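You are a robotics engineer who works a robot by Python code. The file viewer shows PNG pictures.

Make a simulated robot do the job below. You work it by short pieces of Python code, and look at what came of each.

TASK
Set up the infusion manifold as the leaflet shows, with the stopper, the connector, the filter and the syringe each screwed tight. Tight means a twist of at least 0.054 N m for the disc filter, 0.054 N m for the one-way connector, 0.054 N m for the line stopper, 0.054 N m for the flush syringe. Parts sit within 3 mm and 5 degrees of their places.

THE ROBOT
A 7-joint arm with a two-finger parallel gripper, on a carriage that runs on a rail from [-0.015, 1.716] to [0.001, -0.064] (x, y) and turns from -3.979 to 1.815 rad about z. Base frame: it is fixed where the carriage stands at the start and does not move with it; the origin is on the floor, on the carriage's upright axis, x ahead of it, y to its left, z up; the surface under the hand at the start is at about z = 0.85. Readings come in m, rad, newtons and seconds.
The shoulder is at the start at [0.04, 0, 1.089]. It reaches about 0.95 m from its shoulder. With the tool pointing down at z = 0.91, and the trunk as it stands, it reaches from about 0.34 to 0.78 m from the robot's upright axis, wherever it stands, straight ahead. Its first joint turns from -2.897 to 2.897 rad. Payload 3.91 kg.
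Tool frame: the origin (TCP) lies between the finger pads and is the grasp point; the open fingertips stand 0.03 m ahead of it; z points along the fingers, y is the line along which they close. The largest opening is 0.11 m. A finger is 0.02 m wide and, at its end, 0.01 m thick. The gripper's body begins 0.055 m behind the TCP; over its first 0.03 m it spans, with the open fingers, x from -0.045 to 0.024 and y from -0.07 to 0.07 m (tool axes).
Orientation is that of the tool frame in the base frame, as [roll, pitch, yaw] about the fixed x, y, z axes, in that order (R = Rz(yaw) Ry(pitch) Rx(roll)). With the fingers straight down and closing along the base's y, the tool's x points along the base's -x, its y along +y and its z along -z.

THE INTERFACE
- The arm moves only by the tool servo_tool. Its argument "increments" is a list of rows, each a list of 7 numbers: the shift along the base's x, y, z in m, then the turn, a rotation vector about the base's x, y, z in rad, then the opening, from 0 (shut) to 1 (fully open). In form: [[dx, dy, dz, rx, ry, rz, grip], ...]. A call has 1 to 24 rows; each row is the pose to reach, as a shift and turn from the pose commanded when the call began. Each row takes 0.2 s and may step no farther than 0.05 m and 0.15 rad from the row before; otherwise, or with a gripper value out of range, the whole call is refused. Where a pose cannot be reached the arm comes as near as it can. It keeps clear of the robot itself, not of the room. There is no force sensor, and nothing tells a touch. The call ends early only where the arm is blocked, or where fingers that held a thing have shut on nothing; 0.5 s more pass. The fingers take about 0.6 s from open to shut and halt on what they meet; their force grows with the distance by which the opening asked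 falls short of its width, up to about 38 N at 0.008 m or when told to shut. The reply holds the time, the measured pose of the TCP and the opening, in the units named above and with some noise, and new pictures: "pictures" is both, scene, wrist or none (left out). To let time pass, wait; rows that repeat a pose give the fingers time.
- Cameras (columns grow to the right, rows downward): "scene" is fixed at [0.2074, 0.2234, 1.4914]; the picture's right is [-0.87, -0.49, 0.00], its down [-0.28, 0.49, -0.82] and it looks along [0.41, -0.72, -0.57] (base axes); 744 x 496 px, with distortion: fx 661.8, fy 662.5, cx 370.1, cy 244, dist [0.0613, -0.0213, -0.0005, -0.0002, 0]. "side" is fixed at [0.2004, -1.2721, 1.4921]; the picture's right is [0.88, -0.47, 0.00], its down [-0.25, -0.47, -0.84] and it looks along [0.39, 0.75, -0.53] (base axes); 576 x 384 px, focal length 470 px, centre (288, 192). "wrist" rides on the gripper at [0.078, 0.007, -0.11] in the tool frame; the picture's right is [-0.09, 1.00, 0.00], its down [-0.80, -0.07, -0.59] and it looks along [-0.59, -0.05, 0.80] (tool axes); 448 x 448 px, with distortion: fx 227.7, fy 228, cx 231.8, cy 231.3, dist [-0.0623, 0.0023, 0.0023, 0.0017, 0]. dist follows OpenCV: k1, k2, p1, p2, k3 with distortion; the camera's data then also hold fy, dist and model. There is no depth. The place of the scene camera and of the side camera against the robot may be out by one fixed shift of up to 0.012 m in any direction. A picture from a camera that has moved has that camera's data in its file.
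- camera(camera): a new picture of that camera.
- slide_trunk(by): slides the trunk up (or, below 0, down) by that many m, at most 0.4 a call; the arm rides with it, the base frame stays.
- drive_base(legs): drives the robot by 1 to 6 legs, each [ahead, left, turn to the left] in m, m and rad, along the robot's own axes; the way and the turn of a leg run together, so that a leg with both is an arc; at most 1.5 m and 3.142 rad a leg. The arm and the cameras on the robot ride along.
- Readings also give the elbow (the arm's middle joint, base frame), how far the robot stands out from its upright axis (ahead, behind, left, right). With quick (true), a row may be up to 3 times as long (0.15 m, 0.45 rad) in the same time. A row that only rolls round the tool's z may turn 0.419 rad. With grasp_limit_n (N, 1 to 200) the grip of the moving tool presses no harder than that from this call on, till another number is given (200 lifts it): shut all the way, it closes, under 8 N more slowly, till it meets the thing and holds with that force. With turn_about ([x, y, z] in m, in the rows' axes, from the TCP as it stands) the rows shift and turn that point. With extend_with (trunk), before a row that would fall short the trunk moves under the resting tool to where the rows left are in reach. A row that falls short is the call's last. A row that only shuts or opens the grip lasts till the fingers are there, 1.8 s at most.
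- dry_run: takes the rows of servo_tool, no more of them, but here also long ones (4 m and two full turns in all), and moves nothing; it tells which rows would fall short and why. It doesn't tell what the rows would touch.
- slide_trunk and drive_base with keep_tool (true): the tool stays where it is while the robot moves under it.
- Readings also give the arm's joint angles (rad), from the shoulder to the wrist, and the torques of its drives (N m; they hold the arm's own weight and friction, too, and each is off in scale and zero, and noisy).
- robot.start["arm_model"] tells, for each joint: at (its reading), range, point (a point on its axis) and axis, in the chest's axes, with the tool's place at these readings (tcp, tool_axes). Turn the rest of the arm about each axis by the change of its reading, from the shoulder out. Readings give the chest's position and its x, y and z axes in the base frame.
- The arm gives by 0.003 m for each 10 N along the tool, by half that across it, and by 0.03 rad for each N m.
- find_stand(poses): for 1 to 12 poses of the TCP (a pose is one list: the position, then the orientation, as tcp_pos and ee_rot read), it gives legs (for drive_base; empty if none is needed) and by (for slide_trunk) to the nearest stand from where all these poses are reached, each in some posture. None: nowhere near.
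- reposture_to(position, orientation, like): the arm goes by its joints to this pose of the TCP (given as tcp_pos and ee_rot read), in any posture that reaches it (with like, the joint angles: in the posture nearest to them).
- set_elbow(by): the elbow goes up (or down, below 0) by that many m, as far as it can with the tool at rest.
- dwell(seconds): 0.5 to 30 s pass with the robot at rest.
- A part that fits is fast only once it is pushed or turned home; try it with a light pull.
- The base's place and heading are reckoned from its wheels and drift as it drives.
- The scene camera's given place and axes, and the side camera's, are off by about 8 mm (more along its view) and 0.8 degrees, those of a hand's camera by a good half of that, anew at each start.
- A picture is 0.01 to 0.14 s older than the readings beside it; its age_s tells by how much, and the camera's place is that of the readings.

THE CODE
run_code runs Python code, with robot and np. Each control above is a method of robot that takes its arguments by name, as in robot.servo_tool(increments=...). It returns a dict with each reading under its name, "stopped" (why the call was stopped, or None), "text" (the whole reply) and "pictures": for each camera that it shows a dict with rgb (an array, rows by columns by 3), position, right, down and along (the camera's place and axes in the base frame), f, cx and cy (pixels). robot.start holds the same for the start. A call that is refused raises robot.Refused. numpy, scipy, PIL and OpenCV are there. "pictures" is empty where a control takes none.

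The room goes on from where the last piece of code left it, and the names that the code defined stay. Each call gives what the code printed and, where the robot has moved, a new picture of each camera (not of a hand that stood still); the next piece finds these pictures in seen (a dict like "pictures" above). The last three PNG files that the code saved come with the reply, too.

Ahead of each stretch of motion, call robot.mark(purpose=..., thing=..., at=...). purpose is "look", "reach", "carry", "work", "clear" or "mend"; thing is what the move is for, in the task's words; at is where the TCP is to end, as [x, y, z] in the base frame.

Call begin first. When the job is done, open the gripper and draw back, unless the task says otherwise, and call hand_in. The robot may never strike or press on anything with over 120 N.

Request:
begin()

```text
The code runs in /workdir/runs/start0.
time: 0.0
tcp_pos: [0.4797, -0.0821, 1.1994]
ee_rot: [-3.141, 0.0, 3.141]
opening: 0.11
joint angles: [0.087, 0.136, -0.11, 1.695, 0.016, 1.311, -0.201]
joint torques: [1.21, -15.58, -2.56, -7.02, 0.04, -0.01, 0.12]
elbow: [0.1305, -0.0133, 1.4606]
trunk travel left (down, up): [-0.534, 0.056]
robot x, y, heading: [0.0047, -0.0021, -0.003]
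stands out: [0.525, 0.209, 1.927, 0.275]
chest position: [-0.0001, 0.0011, 1.0892]
chest axes: [[1.0, 0.0, 0.0], [0.0, 1.0, 0.0], [0.0, 0.0, 1.0]]
at 0 s; pictures: scene, wrist, side
```

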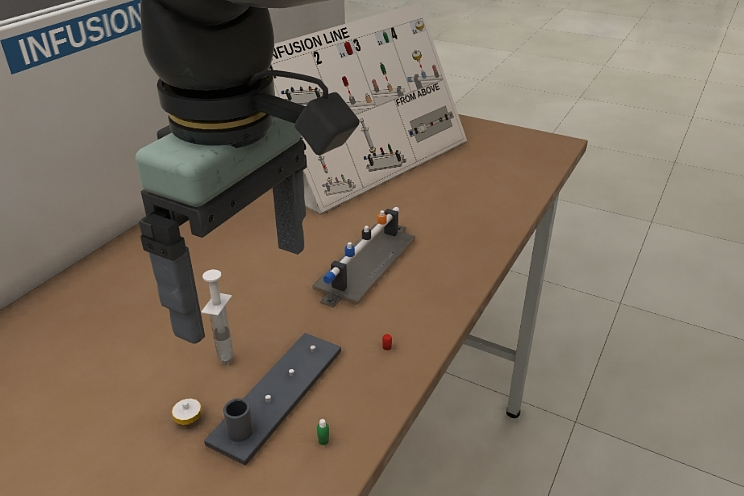

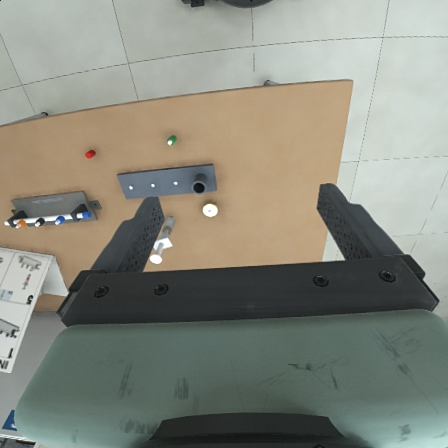

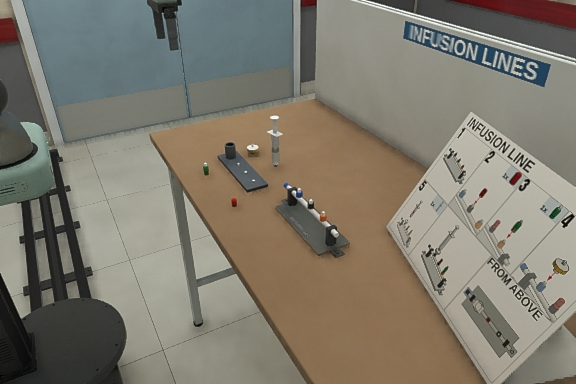

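```python
from PIL import Image
import cv2
s=robot.start
print(s.keys())
print(s['arm_model'])
for k,p in s['pictures'].items():
    print(k,{a:b for a,b in p.items() if a!='rgb'},p['rgb'].shape)
def crop(p,box,sc,name):
    im=Image.fromarray(p['rgb'] if isinstance(p,dict) else p).crop(box)
    im=im.resize((int(im.width*sc),int(im.height*sc)),Image.LANCZOS); im.save(name)
P=s['pictures']
crop(P['scene'],(260,0,480,220),5,'a.png')
crop(P['side'],(380,100,576,384),4,'b.png')
crop(P['scene'],(160,190,430,470),4,'c.png')
```

```text
dict_keys(['stopped', 'text', 'time', 'tcp_pos', 'ee_rot', 'opening', 'joint angles', 'joint torques', 'elbow', 'trunk travel left (down, up)', 'robot x, y, heading', 'stands out', 'chest position', 'chest axes', 'pictures', 'arm_model'])
{'at': [0.08762, 0.13683, -0.10961, 1.69437, 0.01536, 1.31109, -0.20001], 'range': [[-2.86234, 2.86234], [-1.46608, 2.05949], [-2.56563, 2.56563], [0.03491, 2.56563], [-2.86234, 2.86234], [-2.00713, 2.00713], [-3.00197, 3.00197]], 'point': [[0.04, 0.0, -0.16], [0.04, 0.0, 0.0], [0.0555, -0.0014, 0.1129], [0.1284, -0.0119, 0.3713], [0.2471, -0.0354, 0.3783], [0.479, -0.0824, 0.3154], [0.479, -0.0824, 0.2454]], 'axis': [[0.0, 0.0, -1.0], [0.0875, 0.9962, 0.0], [0.1359, -0.0119, 0.9906], [0.1949, 0.9807, -0.0149], [0.9472, -0.1922, -0.2567], [0.1988, 0.98, 0.0], [0.0001, -0.0001, -1.0]], 'slides': [False, False, False, False, False, False, False], 'tcp': [0.479, -0.0825, 0.1104], 'tool_axes': [[-1.0, 0.0001, -0.0001], [0.0001, 1.0, -0.0001], [0.0001, -0.0001, -1.0]]}
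scene {'position': array([0.2074, 0.2234, 1.4914]), 'right': array([-0.8706, -0.492 ,  0.    ]), 'down': array([-0.2783,  0.4924, -0.8247]), 'along': array([ 0.4057, -0.718 , -0.5656]), 'f': 661.8, 'cx': 370.1, 'cy': 244.0, 'fy': 662.5, 'dist': array([ 0.0613, -0.0213, -0.0005, -0.0002,  0.    ]), 'model': 'radial', 'age_s': 0.064} (496, 744, 3)
wrist {'position': array([ 0.4009, -0.0779,  1.309 ]), 'right': array([8.730e-02, 9.962e-01, 1.000e-04]), 'down': array([ 0.8002, -0.0701,  0.5956]), 'along': array([ 0.5933, -0.0519, -0.8033]), 'f': 227.7, 'cx': 231.8, 'cy': 231.3, 'fy': 228.0, 'dist': array([-0.0623,  0.0023,  0.0023,  0.0017,  0.    ]), 'model': 'radial', 'age_s': 0.022} (448, 448, 3)
side {'position': array([ 0.2004, -1.2721,  1.4921]), 'right': array([ 0.8848, -0.4659,  0.    ]), 'down': array([-0.2492, -0.4732, -0.845 ]), 'along': array([ 0.3937,  0.7476, -0.5348]), 'f': 469.5, 'cx': 288.0, 'cy': 192.0, 'age_s': 0.095} (384, 576, 3)
at 0 s; pictures: a.png, b.png, c.png
```

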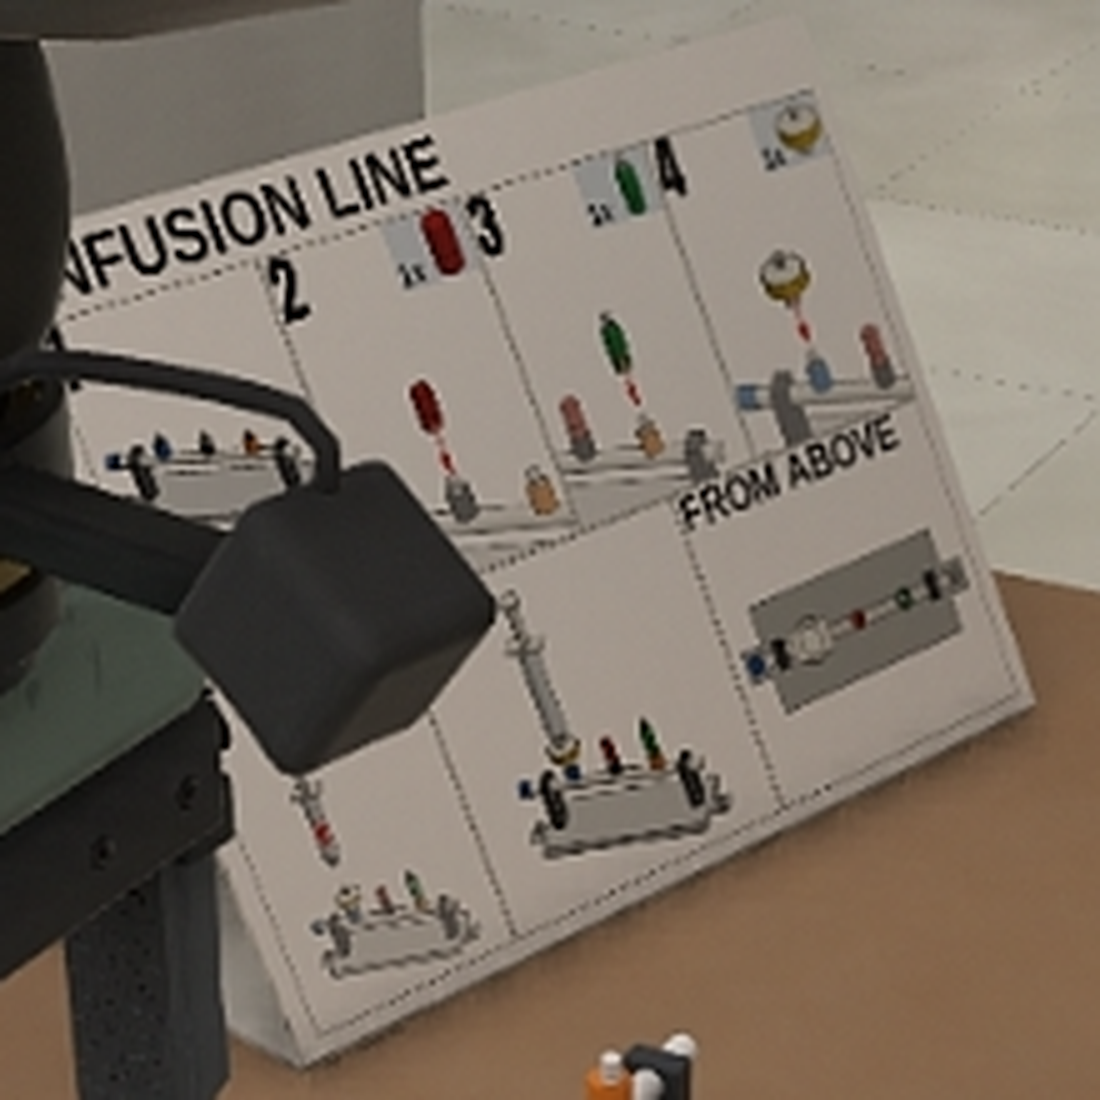

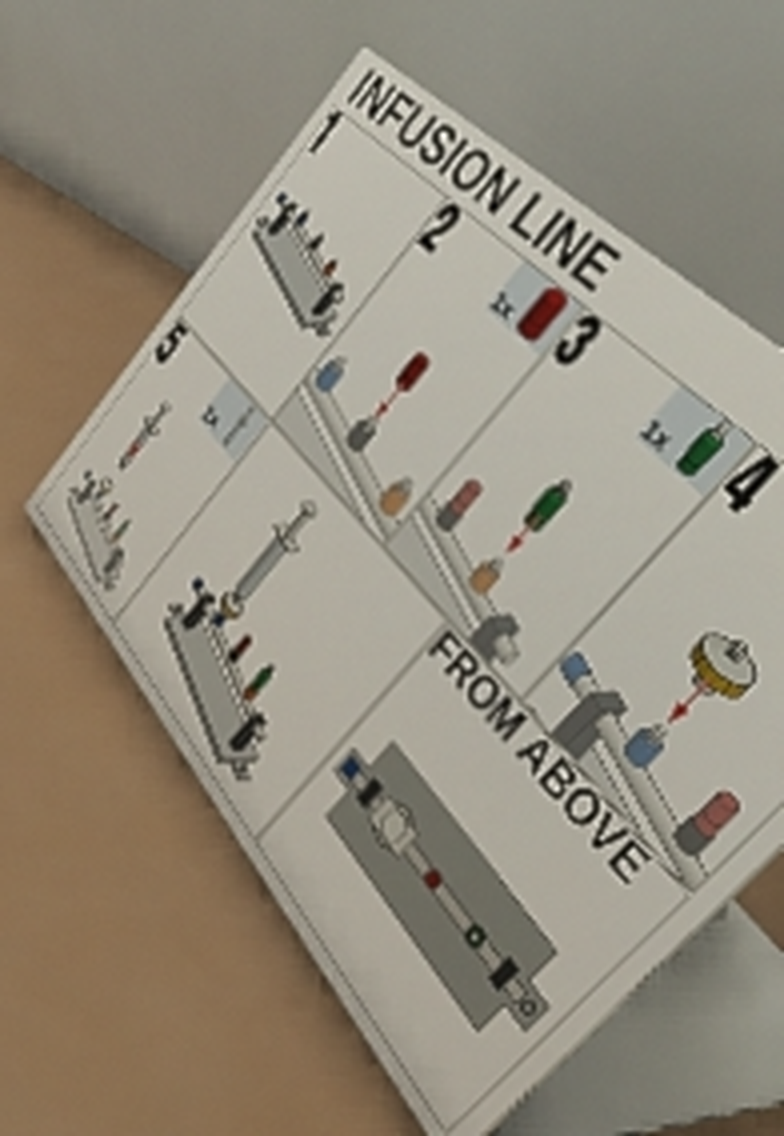

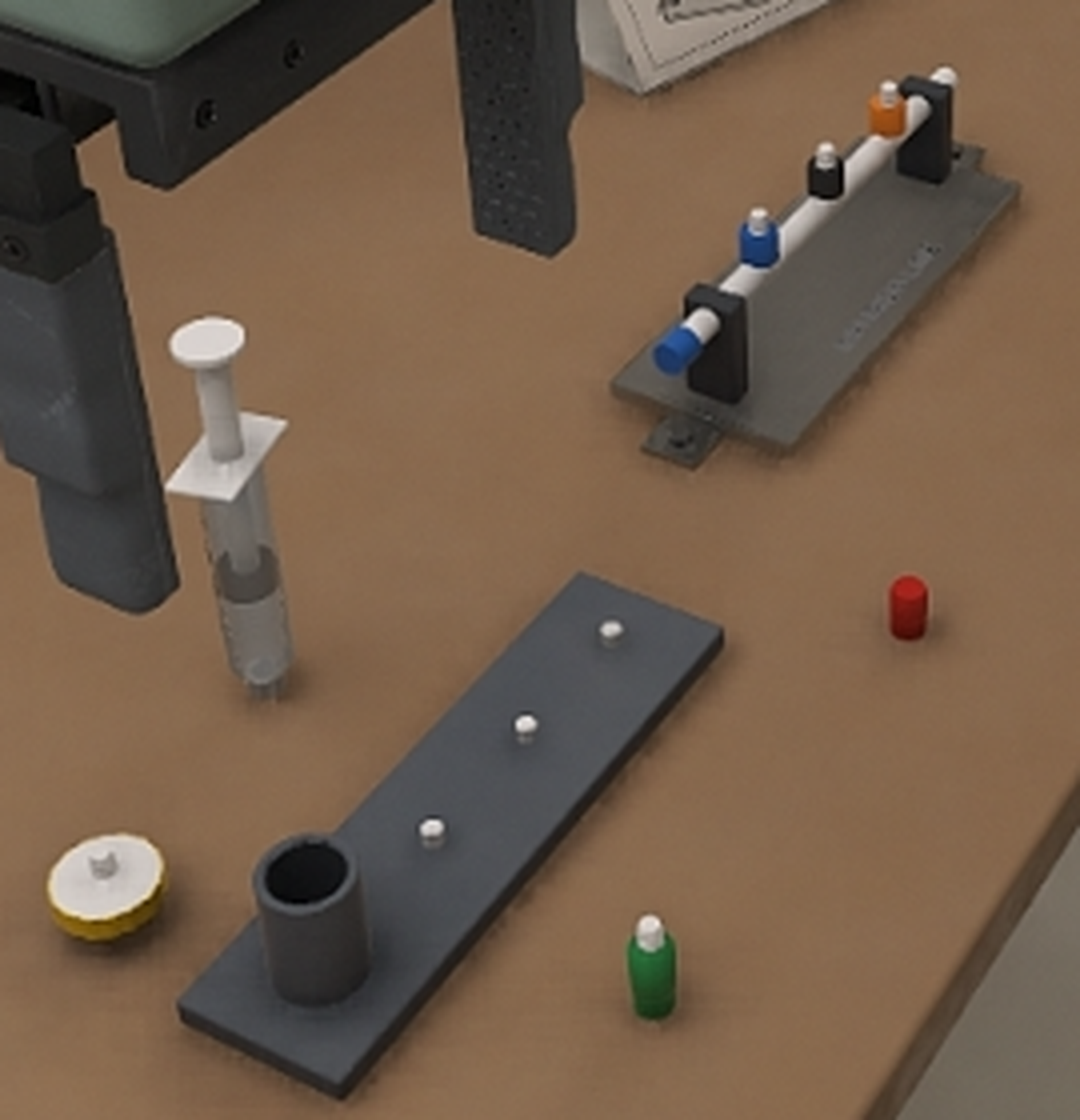

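```python
def avgcam(name,n=8):
    ps=[robot.camera(camera=name)['pictures'][name] for i in range(n)]
    p=dict(ps[-1]); p['rgbf']=np.mean([q['rgb'].astype(float) for q in ps],0); p['rgb']=np.clip(p['rgbf']+.5,0,255).astype(np.uint8)
    for k in ['position','right','down','along']: p[k]=np.mean([q[k] for q in ps],0)
    return p
S0=avgcam('scene');D0=avgcam('side');W0=avgcam('wrist')
def Kd(p):
    return np.array([[p['f'],0,p['cx']],[0,p.get('fy',p['f']),p['cy']],[0,0,1.]]), np.array(p.get('dist',np.zeros(5)),float)
def Rc(p):
    R=np.array([p['right'],p['down'],p['along']]).T
    u,_,v=np.linalg.svd(R); return u@v
def ray(p,uv):
    K,d=Kd(p); n=cv2.undistortPointsIter(np.array([[uv]],float),K,d,None,None,(cv2.TERM_CRITERIA_COUNT,50,0))[0,0]
    r=Rc(p)@np.array([n[0],n[1],1]); return r/np.linalg.norm(r)
def proj(p,X):
    K,d=Kd(p); X=np.atleast_2d(np.array(X,float)); c=(X-p['position'])@Rc(p)
    return cv2.projectPoints(c,np.zeros(3),np.zeros(3),K,d)[0][:,0].squeeze()
def onz(p,uv,z):
    r=ray(p,uv); return p['position']+r*(z-p['position'][2])/r[2]
def tri(obs):
    A=np.zeros((3,3));b=np.zeros(3)
    for p,uv in obs:
        r=ray(p,uv);M=np.eye(3)-np.outer(r,r);A+=M;b+=M@p['position']
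    X=np.linalg.solve(A,b); return X,[np.round(proj(p,X)-uv,1) for p,uv in obs]
from PIL import ImageDraw
def zoom(p,box,sc,name=None,pts=(),step=10,gain=1):
    a=p['rgb'] if isinstance(p,dict) else p
    a=np.clip(a.astype(float)*gain,0,255).astype(np.uint8)
    im=Image.fromarray(a).crop(box); im=im.resize((int(im.width*sc),int(im.height*sc)),Image.BICUBIC)
    d=ImageDraw.Draw(im)
    for x in range(-(-box[0]//step)*step,box[2],step):
        X=(x-box[0]+.5)*sc; d.line([X,0,X,8],fill='yellow'); d.text((X+2,8),str(x),fill='yellow')
    for y in range(-(-box[1]//step)*step,box[3],step):
        Y=(y-box[1]+.5)*sc; d.line([0,Y,8,Y],fill='yellow'); d.text((10,Y-4),str(y),fill='yellow')
    for q in pts:
        X=(q[0]-box[0]+.5)*sc;Y=(q[1]-box[1]+.5)*sc; d.ellipse([X-1.5,Y-1.5,X+1.5,Y+1.5],fill='cyan')
    if name: im.save(name)
    return im
np.set_printoptions(precision=4,suppress=True,linewidth=150)
zoom(S0,(300,195,425,360),7,'a.png')
zoom(D0,(195,105,360,265),7,'b.png')
zoom(W0,(0,125,230,275),5,'c.png')
print(robot.camera(camera='side')['text'])
```

```text
taken
at 0 s; pictures: a.png, b.png, c.png
```

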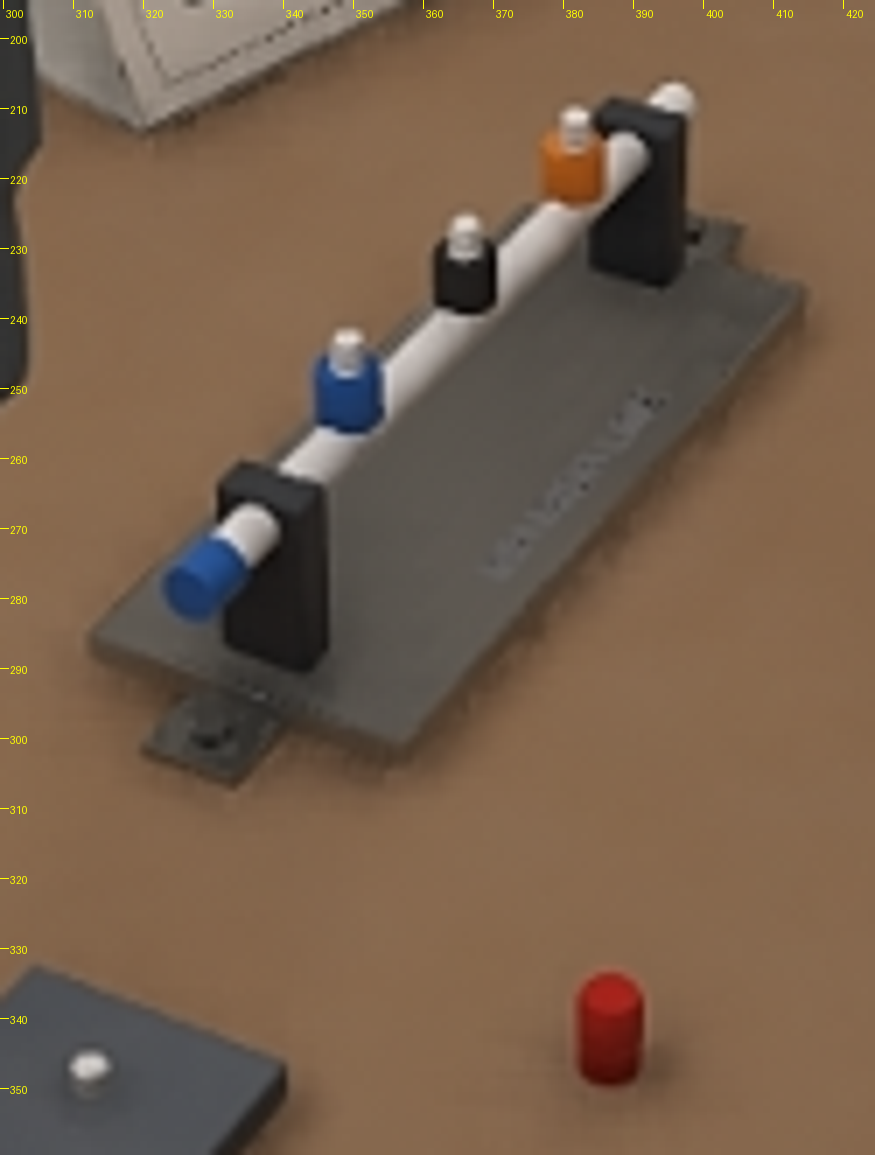

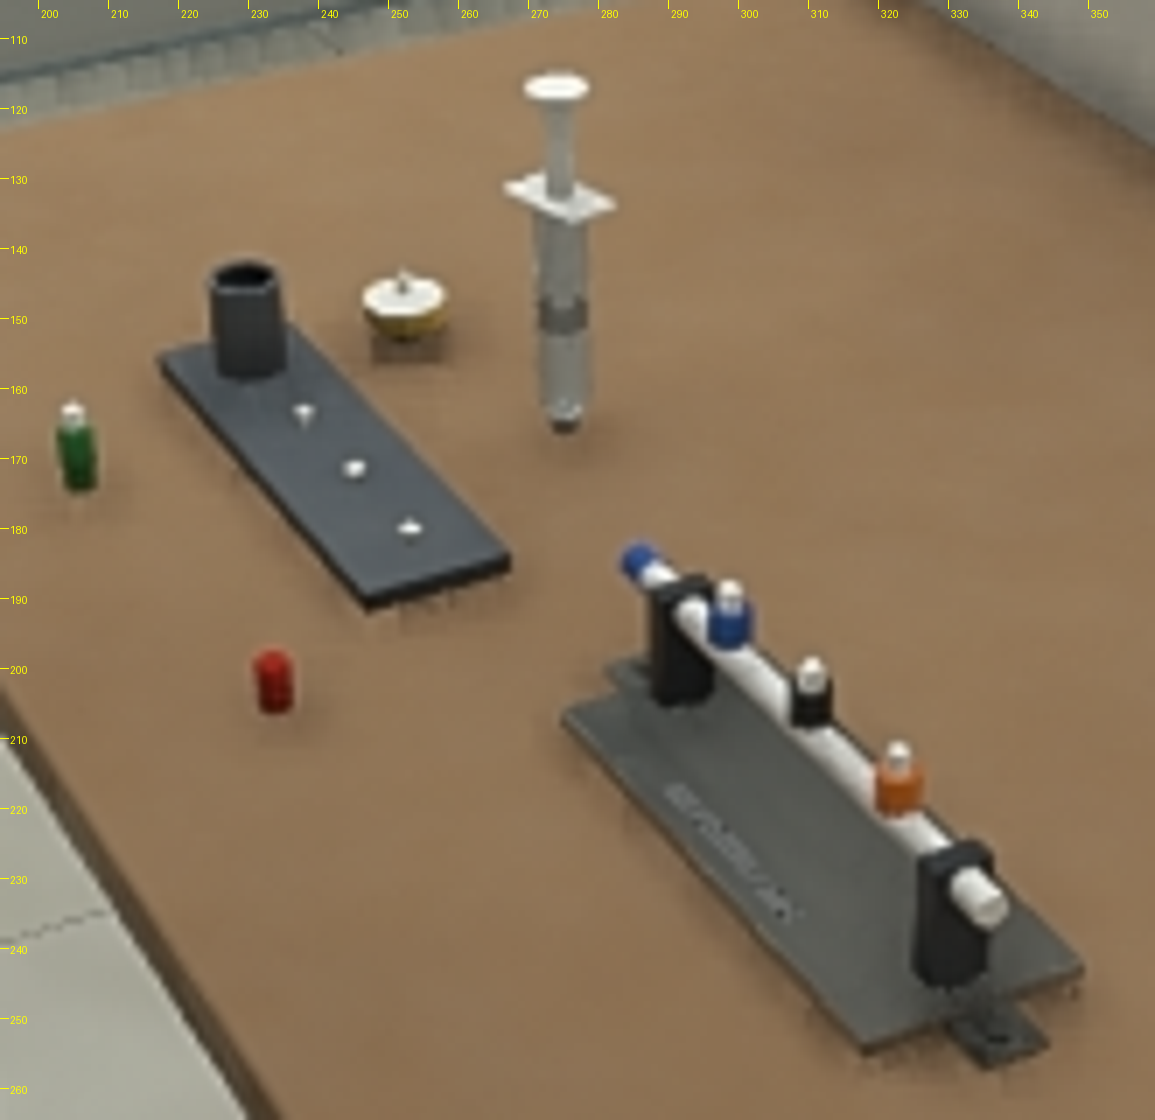

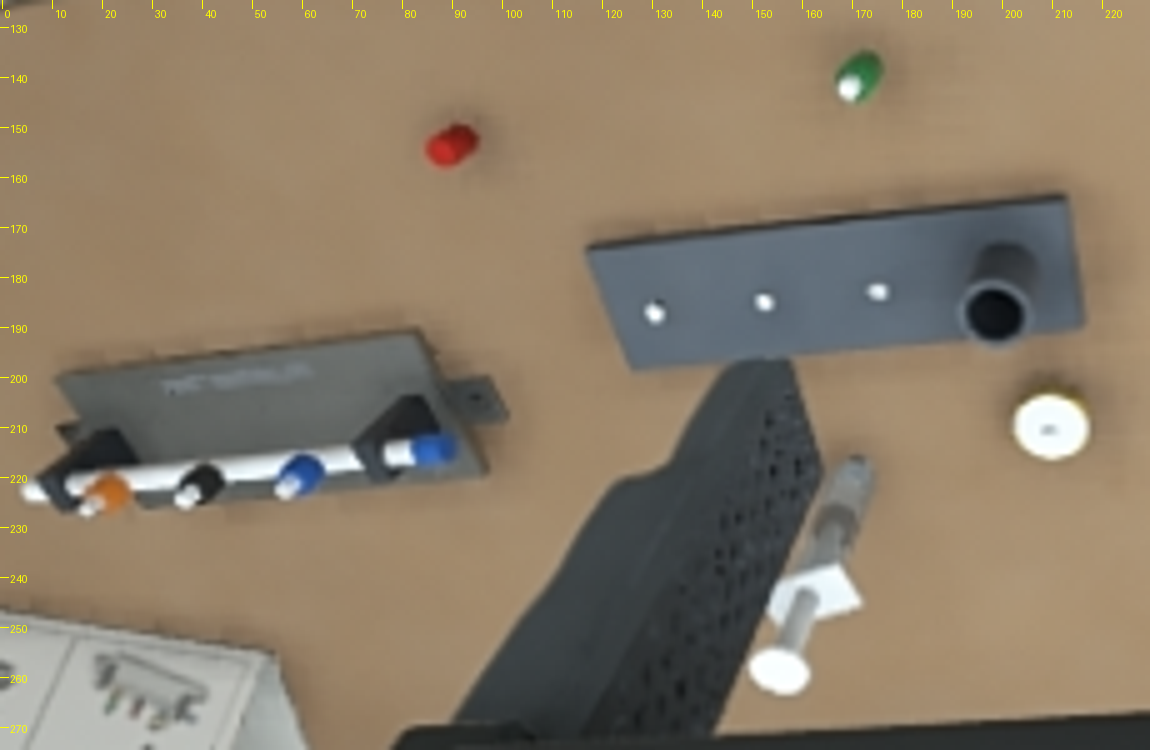

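```python
zoom(S0,(160,260,345,470),6,'a.png')
def px(box,sc,X,Y): return (box[0]+X/sc-.5,box[1]+Y/sc-.5)
sa=lambda X,Y:px((300,195),7,X,Y)
sb=lambda X,Y:px((195,105),7,X,Y)
sc_=lambda X,Y:px((0,125),5,X,Y)
O={'pb':[(S0,sa(347,338)),(D0,sb(731,588)),(W0,sc_(286,490))],
'pk':[(S0,sa(466,224)),(D0,sb(812,666)),(W0,sc_(184,499))],
'po':[(S0,sa(576,116)),(D0,sb(899,750)),(W0,sc_(87,509))],
'red':[(S0,sa(610,993)),(D0,sb(273,661)),(W0,sc_(443,152))],
'pin1':[(S0,sa(90,1064)),(D0,sb(410,527)),(W0,sc_(655,314))]}
for k,o in O.items(): print(k,tri(o),tri(o[:2]))
```

```text
pb (array([ 0.6397, -0.4803,  0.924 ]), [array([1.1, 2. ]), array([-2.2,  1.7]), array([-0.3,  4.5])]) (array([ 0.6436, -0.4816,  0.9268]), [array([-0.7, -0.7]), array([-0.5,  0.5])])
pk (array([ 0.6398, -0.5325,  0.9237]), [array([1.1, 2. ]), array([-2.4,  1.8]), array([-0.3,  4.5])]) (array([ 0.6437, -0.5337,  0.9268]), [array([-0.7, -0.7]), array([-0.5,  0.5])])
po (array([ 0.6401, -0.5846,  0.9238]), [array([1.1, 2. ]), array([-2.4,  1.8]), array([-0.4,  4.4])]) (array([ 0.6439, -0.5859,  0.9269]), [array([-0.5, -0.6]), array([-0.4,  0.4])])
red (array([ 0.5188, -0.3751,  0.8736]), [array([0.5, 1.5]), array([-2.3,  0.9]), array([-0.2,  3.9])]) (array([ 0.5223, -0.377 ,  0.8749]), [array([-1.1, -0.9]), array([-0.6,  0.5])])
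pin1 (array([ 0.5981, -0.3129,  0.8709]), [array([1.2, 0.6]), array([-2.1,  1.3]), array([0.5, 3.7])]) (array([ 0.602 , -0.3131,  0.872 ]), [array([-1.2, -1.1]), array([-0.7,  0.6])])
at 0 s; pictures: a.png
```

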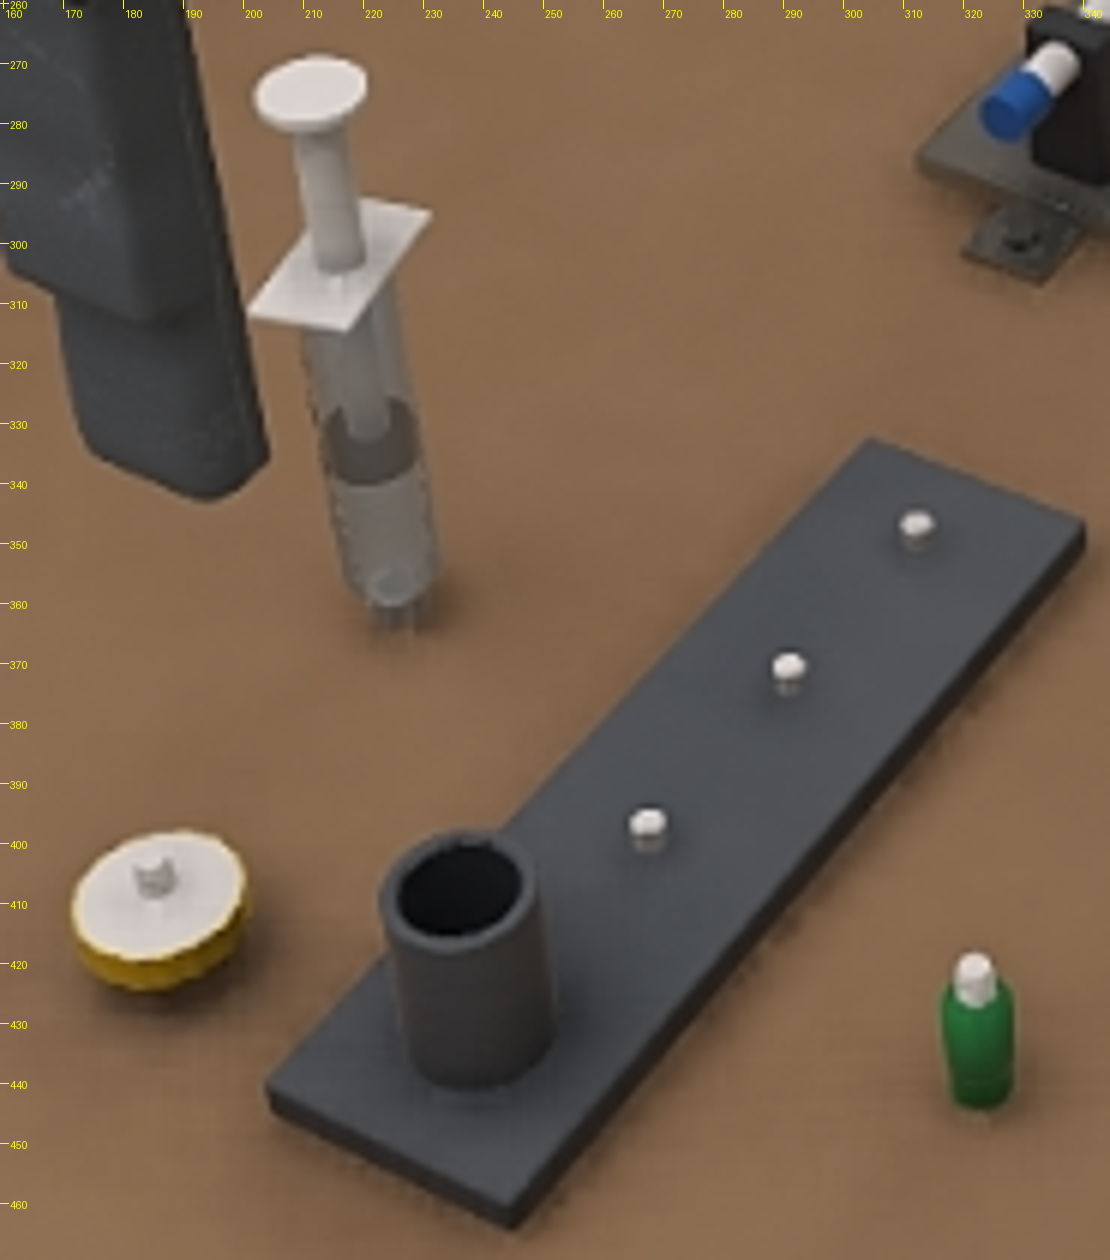

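```python
sd=lambda X,Y:px((160,260),6,X,Y)
O.update({'pin2':[(S0,sd(789,665)),(D0,sb(355,467)),(W0,sc_(764,302))],
'pin3':[(S0,sd(648,821)),(D0,sb(304,411)),(W0,sc_(878,291))],
'green':[(S0,sd(974,966)),(D0,sb(72,408)),(W0,sc_(848,90))],
'filt':[(S0,sd(152,858)),(D0,sb(403,276)),(W0,sc_(1049,438))],
'filtdisc':[(S0,sd(159,895)),(D0,sb(404,296)),(W0,sc_(1051,426))],
'syr':[(S0,sd(311,90)),(D0,sb(556,86)),(W0,sc_(779,671))],
'cup':[(S0,sd(459,889)),(D0,sb(244,275)),(W0,sc_(995,314))],
'flange':[(S0,sd(340,262)),(D0,sb(560,196))],
'leafBL':[(S0,sa(143,130)),(D0,(387,227))],
'leafBR':[(S0,(466.5,140.5)),(D0,(489,384))],
'rackc1':[(S0,sd(1086,523)),(D0,sb(368,598)),(W0,sc_(586,248))],
'rackc2':[(S0,sd(871,436)),(D0,sb(511,555)),(W0,sc_(632,371))],
'rackc3':[(S0,sd(511,1207)),(D0,sb(158,357)),(W0,sc_(1067,198))],
})
for k,o in O.items(): print(k,tri(o),tri(o[:2])[0])
zf=tri(O['flange'])[0][2]
fl=np.array([onz(S0,sd(*q),zf) for q in [(247,313),(348,329),(432,211)]]);print(fl,np.linalg.norm(np.diff(fl,axis=0),axis=1))
def wid(p,X,npx): return npx*((X-p['position'])@p['along'])/p['f']
print('red',wid(S0,tri(O['red'])[0],65/7),'green',wid(S0,tri(O['green'])[0],72/6),'filt',wid(S0,tri(O['filtdisc'])[0],175/6),'thumb',wid(S0,tri(O['syr'])[0],112/6),'barrel',wid(S0,tri(O['flange'])[0]-[0,0,.04],100/6),'port',wid(S0,tri(O['pk'])[0],34/7),wid(S0,tri(O['pk'])[0],64/7))
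r=robot.camera(camera='side');print(r.keys())
from scipy.spatial.transform import Rotation as Rot
from scipy.optimize import least_squares
AM=s['arm_model']
def fk(q,full=False):
    T=np.eye(4);ax=[];pt=[]
    for i in range(7):
        a=np.array(AM['axis'][i]);a=a/np.linalg.norm(a);p=np.array(AM['point'][i])
        ax.append(T[:3,:3]@a);pt.append(T[:3,:3]@p+T[:3,3])
        R=Rot.from_rotvec(a*(q[i]-AM['at'][i])).as_matrix();M=np.eye(4);M[:3,:3]=R;M[:3,3]=p-R@p;T=T@M
    P=T[:3,:3]@AM['tcp']+T[:3,3];R=T[:3,:3]@np.array(AM['tool_axes']).T
    return (P,R,np.array(ax),np.array(pt)) if full else (P,R)
for q4 in [.035,.1,.2,.3,.4,.5,.6,.7,.8]:
    q=np.array(AM['at']);q[3]=q4;P_,R_,ax,pt=fk(q,True);print(q4,np.linalg.norm(pt[5]-pt[1]))
```

```text
pb (array([ 0.6397, -0.4803,  0.924 ]), [array([1.1, 2. ]), array([-2.2,  1.7]), array([-0.3,  4.5])]) [ 0.6436 -0.4816  0.9268]
pk (array([ 0.6398, -0.5325,  0.9237]), [array([1.1, 2. ]), array([-2.4,  1.8]), array([-0.3,  4.5])]) [ 0.6437 -0.5337  0.9268]
po (array([ 0.6401, -0.5846,  0.9238]), [array([1.1, 2. ]), array([-2.4,  1.8]), array([-0.4,  4.4])]) [ 0.6439 -0.5859  0.9269]
red (array([ 0.5188, -0.3751,  0.8736]), [array([0.5, 1.5]), array([-2.3,  0.9]), array([-0.2,  3.9])]) [ 0.5223 -0.377   0.8749]
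pin1 (array([ 0.5981, -0.3129,  0.8709]), [array([1.2, 0.6]), array([-2.1,  1.3]), array([0.5, 3.7])]) [ 0.602  -0.3131  0.872 ]
pin2 (array([ 0.5975, -0.2632,  0.871 ]), [array([1.6, 0.2]), array([-2.1,  1.3]), array([0.8, 3.8])]) [ 0.6017 -0.2628  0.8718]
pin3 (array([ 0.5975, -0.2132,  0.8707]), [array([ 1.8, -0.1]), array([-2. ,  1.3]), array([0.9, 3.9])]) [ 0.6018 -0.2125  0.8715]
green (array([ 0.5093, -0.2006,  0.8898]), [array([ 1.3, -0.2]), array([-2. ,  0.9]), array([0.8, 3.9])]) [ 0.513  -0.2004  0.8899]
filt (array([ 0.6693, -0.1492,  0.8831]), [array([ 2.6, -0.1]), array([-1.7,  1.6]), array([1.1, 3.9])]) [ 0.6738 -0.1476  0.8846]
filtdisc (array([ 0.6691, -0.1488,  0.8735]), [array([ 2.5, -0.4]), array([-1.9,  1.7]), array([1.2, 3.9])]) [ 0.6737 -0.147   0.8749]
syr (array([ 0.6935, -0.2483,  0.9992]), [array([2.8, 0.8]), array([-1.6,  2. ]), array([1.1, 4.9])]) [ 0.6976 -0.2467  1.0017]
cup (array([ 0.5969, -0.1584,  0.9051]), [array([ 2.3, -0.5]), array([-1.9,  1.4]), array([1.2, 4.2])]) [ 0.6012 -0.157   0.906 ]
flange (array([ 0.6981, -0.2468,  0.9565]), [array([-1.1, -1.3]), array([-0.5,  0.6])]) [ 0.6981 -0.2468  0.9565]
leafBL (array([ 0.7922, -0.6232,  0.8588]), [array([-0.8, -1. ]), array([-0.7,  0.8])]) [ 0.7922 -0.6232  0.8588]
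leafBR (array([ 0.6734, -1.0205,  0.8656]), [array([-1.1, -1.1]), array([-1.6,  1.6])]) [ 0.6734 -1.0205  0.8656]
rackc1 (array([ 0.5694, -0.3377,  0.8625]), [array([0.9, 1.1]), array([-2.4,  1.2]), array([0.2, 4.1])]) [ 0.5736 -0.3388  0.8638]
rackc2 (array([ 0.6275, -0.3374,  0.8637]), [array([1.2, 0.9]), array([-2. ,  1.3]), array([0.3, 3.6])]) [ 0.6314 -0.3378  0.8651]
rackc3 (array([ 0.5676, -0.1294,  0.8627]), [array([ 1.7, -0.5]), array([-2. ,  1.2]), array([0.8, 3.9])]) [ 0.5718 -0.1285  0.8631]
[[ 0.701  -0.2234  0.9565]
 [ 0.6796 -0.2296  0.9565]
 [ 0.6894 -0.2683  0.9565]] [0.0223 0.0399]
red 0.012704856319079909 green 0.013909797106761492 filt 0.035435782514690754 thumb 0.022967075771360757 barrel 0.021705017686993375 port 0.007627138943974686 0.01435696742395235
dict_keys(['stopped', 'text', 'taken', 'pictures'])
0.035 0.7411785421617416
0.1 0.7428234350449618
0.2 0.7438228511069237
0.3 0.7429644294016159
0.4 0.7402503201662417
0.5 0.7356873220412669
0.6 0.729286865490727
0.7 0.7210649849536453
0.8 0.7110422798376915
at 0 s; pictures: none, as the robot has not moved
```

```python
def Rtool(az,tilt):
    # az: heading in which the fingers point; tilt from straight down
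    return (Rot.from_euler('z',az)*Rot.from_euler('y',-tilt)).as_matrix()@np.diag([-1.,1,-1])
def pose(P,R): return [float(x) for x in list(P)+list(Rot.from_matrix(R).as_euler('xyz'))]
for y in [-.48,-.5325,-.585]:
    for t in [0,20,30]:
        print(y,t,robot.find_stand(poses=[pose([.635,y,.96],Rtool(-.66,np.radians(t)))])['text'])
lo=np.array(AM['range'])[:,0];hi=np.array(AM['range'])[:,1]
def ik(P,R,q0,base,w=0.01):
    Rb=Rot.from_euler('z',base[3]).as_matrix();Pl=Rb.T@(np.array(P)-base[:3]);Rl=Rb.T@R
    def f(q):
        p,r=fk(q);return np.r_[(p-Pl)*10,Rot.from_matrix(r@Rl.T).as_rotvec()*2,w*(q-q0)]
    o=least_squares(f,np.clip(q0,lo+1e-3,hi-1e-3),bounds=(lo,hi));return o.x,np.linalg.norm(o.fun[:3])/10
base=np.array([.001,-.064,1.089,-.66])
for y in [-.5325,-.585]:
  for t in [25,30,35]:
    print('y',y,'tilt',t)
    q=np.array([0,1.,0,1.,0,.6,0])
    for az in [0,20,40,50,60,70,80]:
        R=Rtool(-.66+np.radians(az),np.radians(t));P=np.array([.637,y,.93])-R[:,2]*.02
        q,e=ik(P,R,q,base);print(az,q.round(2),round(e,4))
```

```text
-0.48 0 legs: None
by: None
-0.48 20 legs: [[0.0006, -0.068, 0.0]]
by: 0.0
-0.48 30 legs: [[0.0006, -0.068, 0.0]]
by: 0.0
-0.5325 0 legs: None
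by: None
-0.5325 20 legs: [[0.0006, -0.068, 0.0]]
by: 0.0
-0.5325 30 legs: [[0.0006, -0.068, 0.0]]
by: 0.0
-0.585 0 legs: None
by: None
-0.585 20 legs: None
by: None
-0.585 30 legs: [[0.0006, -0.068, 0.0]]
by: 0.0
y -0.5325 tilt 25
0 [-0.04  0.93 -0.01  1.18 -0.    0.59  0.03] 0.0
20 [ 0.13  0.95  0.21  1.15 -0.01  0.64 -0.38] 0.0
40 [ 0.24  1.03  0.38  1.04 -0.02  0.79 -0.78] 0.0
50 [ 0.27  1.08  0.44  0.95 -0.03  0.89 -0.96] 0.0
60 [ 0.28  1.14  0.49  0.84 -0.05  1.02 -1.13] 0.0
70 [ 0.26  1.21  0.52  0.69 -0.07  1.17 -1.29] 0.0
80 [ 0.21  1.32  0.53  0.45 -0.08  1.36 -1.46] 0.0
y -0.5325 tilt 30
0 [-0.04  0.89 -0.02  1.28 -0.    0.44  0.04] 0.0
20 [ 0.18  0.93  0.27  1.25 -0.02  0.5  -0.4 ] 0.0
40 [ 0.32  1.02  0.47  1.12 -0.03  0.68 -0.81] 0.0
50 [ 0.35  1.08  0.54  1.03 -0.05  0.8  -0.99] 0.0
60 [ 0.35  1.15  0.59  0.9  -0.06  0.95 -1.16] 0.0
70 [ 0.33  1.22  0.62  0.74 -0.08  1.12 -1.32] 0.0
80 [ 0.26  1.33  0.64  0.48 -0.1   1.34 -1.48] 0.0
y -0.5325 tilt 35
0 [-0.05  0.87 -0.03  1.37  0.    0.3   0.04] 0.0
20 [ 0.24  0.91  0.35  1.33 -0.05  0.37 -0.42] 0.0
40 [ 0.41  1.03  0.59  1.2  -0.07  0.58 -0.83] 0.0
50 [ 0.44  1.1   0.66  1.09 -0.08  0.72 -1.01] 0.0
60 [ 0.43  1.17  0.72  0.96 -0.1   0.89 -1.18] 0.0
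70 [ 0.4   1.25  0.75  0.78 -0.12  1.08 -1.34] 0.0
80 [ 0.31  1.36  0.76  0.5  -0.13  1.33 -1.49] 0.0
y -0.585 tilt 25
0 [ 0.04  1.03  0.01  0.98  0.01  0.7  -0.04] 0.0
20 [ 0.17  1.06  0.2   0.92  0.01  0.76 -0.46] 0.0
40 [ 0.24  1.16  0.34  0.76  0.01  0.95 -0.85] 0.0
50 [ 0.24  1.23  0.39  0.61  0.01  1.08 -1.03] 0.0
60 [ 0.2   1.37  0.41  0.3   0.    1.31 -1.2 ] 0.0
70 [ 0.18  1.42  0.39  0.2   0.04  1.4  -1.37] 0.0073
80 [ 0.18  1.42  0.34  0.2   0.1   1.43 -1.53] 0.0153
y -0.585 tilt 30
0 [ 0.04  0.98  0.02  1.1   0.    0.54 -0.04] 0.0
20 [ 0.22  1.03  0.27  1.04  0.    0.62 -0.48] 0.0
40 [ 0.31  1.13  0.44  0.87  0.    0.83 -0.88] 0.0
50 [ 0.31  1.21  0.49  0.73 -0.    0.98 -1.06] 0.0
60 [ 0.28  1.31  0.52  0.49 -0.01  1.18 -1.23] 0.0
70 [ 0.22  1.44  0.51  0.2   0.01  1.39 -1.39] 0.0055
80 [ 0.22  1.44  0.46  0.2   0.07  1.43 -1.55] 0.015
y -0.585 tilt 35
0 [ 0.05  0.95  0.03  1.2   0.    0.38 -0.04] 0.0
20 [ 0.28  1.01  0.35  1.14 -0.02  0.48 -0.51] 0.0
40 [ 0.39  1.13  0.55  0.96 -0.02  0.72 -0.92] 0.0
50 [ 0.39  1.2   0.61  0.81 -0.03  0.89 -1.09] 0.0
60 [ 0.35  1.3   0.64  0.59 -0.04  1.1  -1.26] 0.0
70 [ 0.25  1.46  0.63  0.2  -0.03  1.38 -1.42] 0.0039
80 [ 0.25  1.46  0.59  0.2   0.02  1.43 -1.57] 0.0148
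at 0 s; pictures: scene, wrist, side
```

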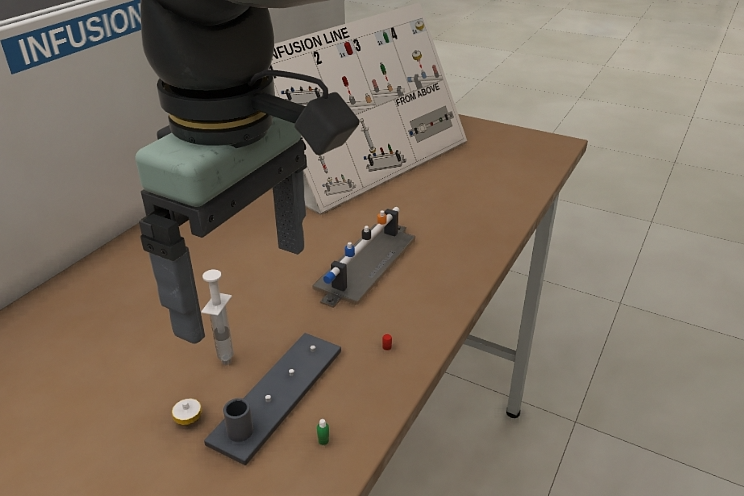

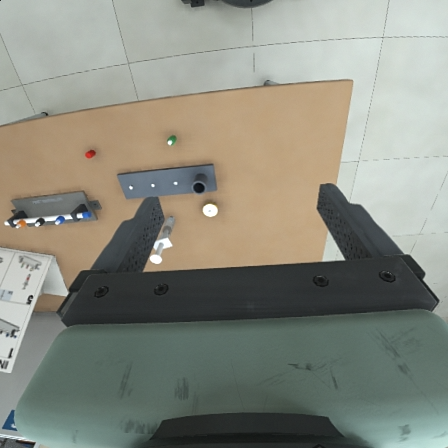

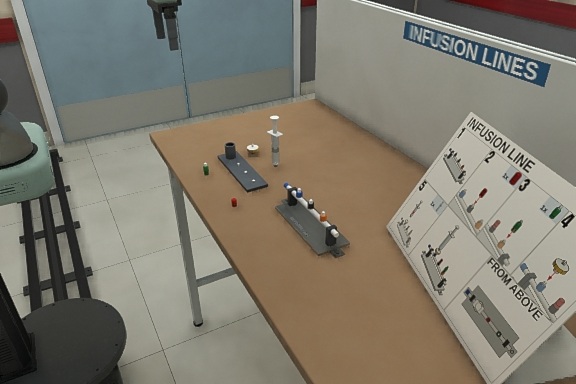

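```python
ps=[robot.camera(camera='wrist')['pictures']['wrist'] for i in range(6)]
print(np.array([np.r_[p['position'],p['along']] for p in ps]))
robot.mark(purpose='reach',thing='line stopper',at=[0.512,-0.375,0.89])
r=robot.drive_base(legs=[[0.0006,-0.066,0.0],[0,0,-0.62]])
print(r['text'])
W1=avgcam('wrist');print(W1['position'],W1['along'])
print({k:(v['position'],v['along']) for k,v in r['pictures'].items()})
```

```text
[[ 0.4009 -0.0779  1.309   0.5933 -0.0519 -0.8033]
 [ 0.4009 -0.0779  1.309   0.5933 -0.0519 -0.8033]
 [ 0.4009 -0.0779  1.309   0.5933 -0.0519 -0.8033]
 [ 0.4009 -0.0779  1.309   0.5933 -0.0519 -0.8033]
 [ 0.4009 -0.0779  1.309   0.5933 -0.0519 -0.8033]
 [ 0.4009 -0.0779  1.309   0.5933 -0.0519 -0.8033]]
time: 2.7
tcp_pos: [0.3457, -0.4102, 1.1998]
ee_rot: [3.141, 0.001, 2.53]
opening: 0.11
joint angles: [0.087, 0.136, -0.11, 1.695, 0.016, 1.311, -0.201]
joint torques: [0.85, -16.17, -2.52, -6.98, -0.06, 0.0, 0.15]
elbow: [0.0987, -0.1539, 1.4608]
trunk travel left (down, up): [-0.534, 0.056]
robot x, y, heading: [-0.0015, -0.0709, -0.612]
stands out: [0.525, 1.255, 1.69, 0.236]
chest position: [0.001, -0.0682, 1.0884]
chest axes: [[0.8185, -0.5745, 0.0], [0.5745, 0.8185, 0.0], [0.0, 0.0, 1.0]]
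[ 0.2863 -0.3621  1.3093] [ 0.4539 -0.3817 -0.8052]
{'scene': (array([0.2074, 0.2234, 1.4914]), array([ 0.4057, -0.718 , -0.5656]))}
at 3 s; pictures: scene, wrist, side
```

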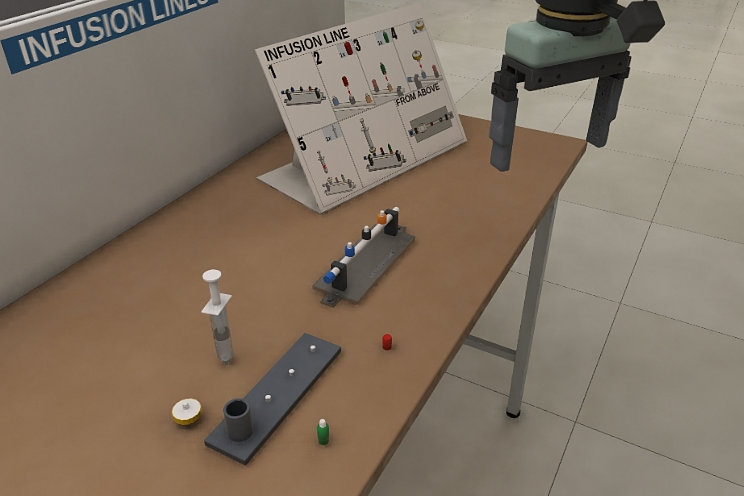

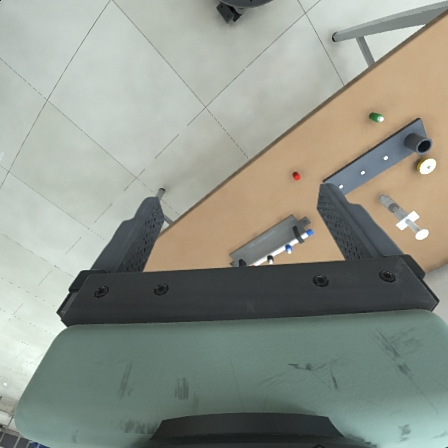

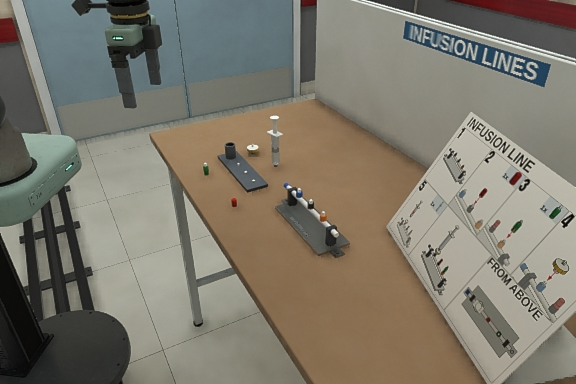

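```python
r1=r
S1=avgcam('scene',12);D1=avgcam('side')
def Rof(r): return Rot.from_euler('xyz',r['ee_rot']).as_matrix()
for rr,W in [(s,W0),(r1,W1)]:
    print(Rof(rr).T@(W['position']-rr['tcp_pos']),Rot.from_matrix(Rof(rr).T@Rc(W)).as_rotvec())
H=cv2.getPerspectiveTransform(np.float32([[254,48],[418,2],[467,141],[320,212]]),np.float32([[0,0],[1200,0],[1200,850],[0,850]]))
Image.fromarray(cv2.warpPerspective(S1['rgb'],H,(1200,850),flags=cv2.INTER_CUBIC)).save('a.png')
zoom(S1,(480,0,670,180),6,'b.png',gain=1.8)
zoom(W1,(220,100,448,300),5,'c.png',gain=1.2)
d=robot.dry_run(increments=[[0,0,0,0,0,0,1]]);print(d)
```

```text
[ 0.0788  0.0041 -0.1096] [-0.4836 -0.5264  1.5956]
[ 0.0761  0.0053 -0.1096] [-0.48   -0.524   1.5988]
{'stopped': None, 'text': 'every row is in reach', 'every row is in reach': '', 'pictures': {}}
at 3 s; pictures: scene, wrist, side, a.png, b.png, c.png
```

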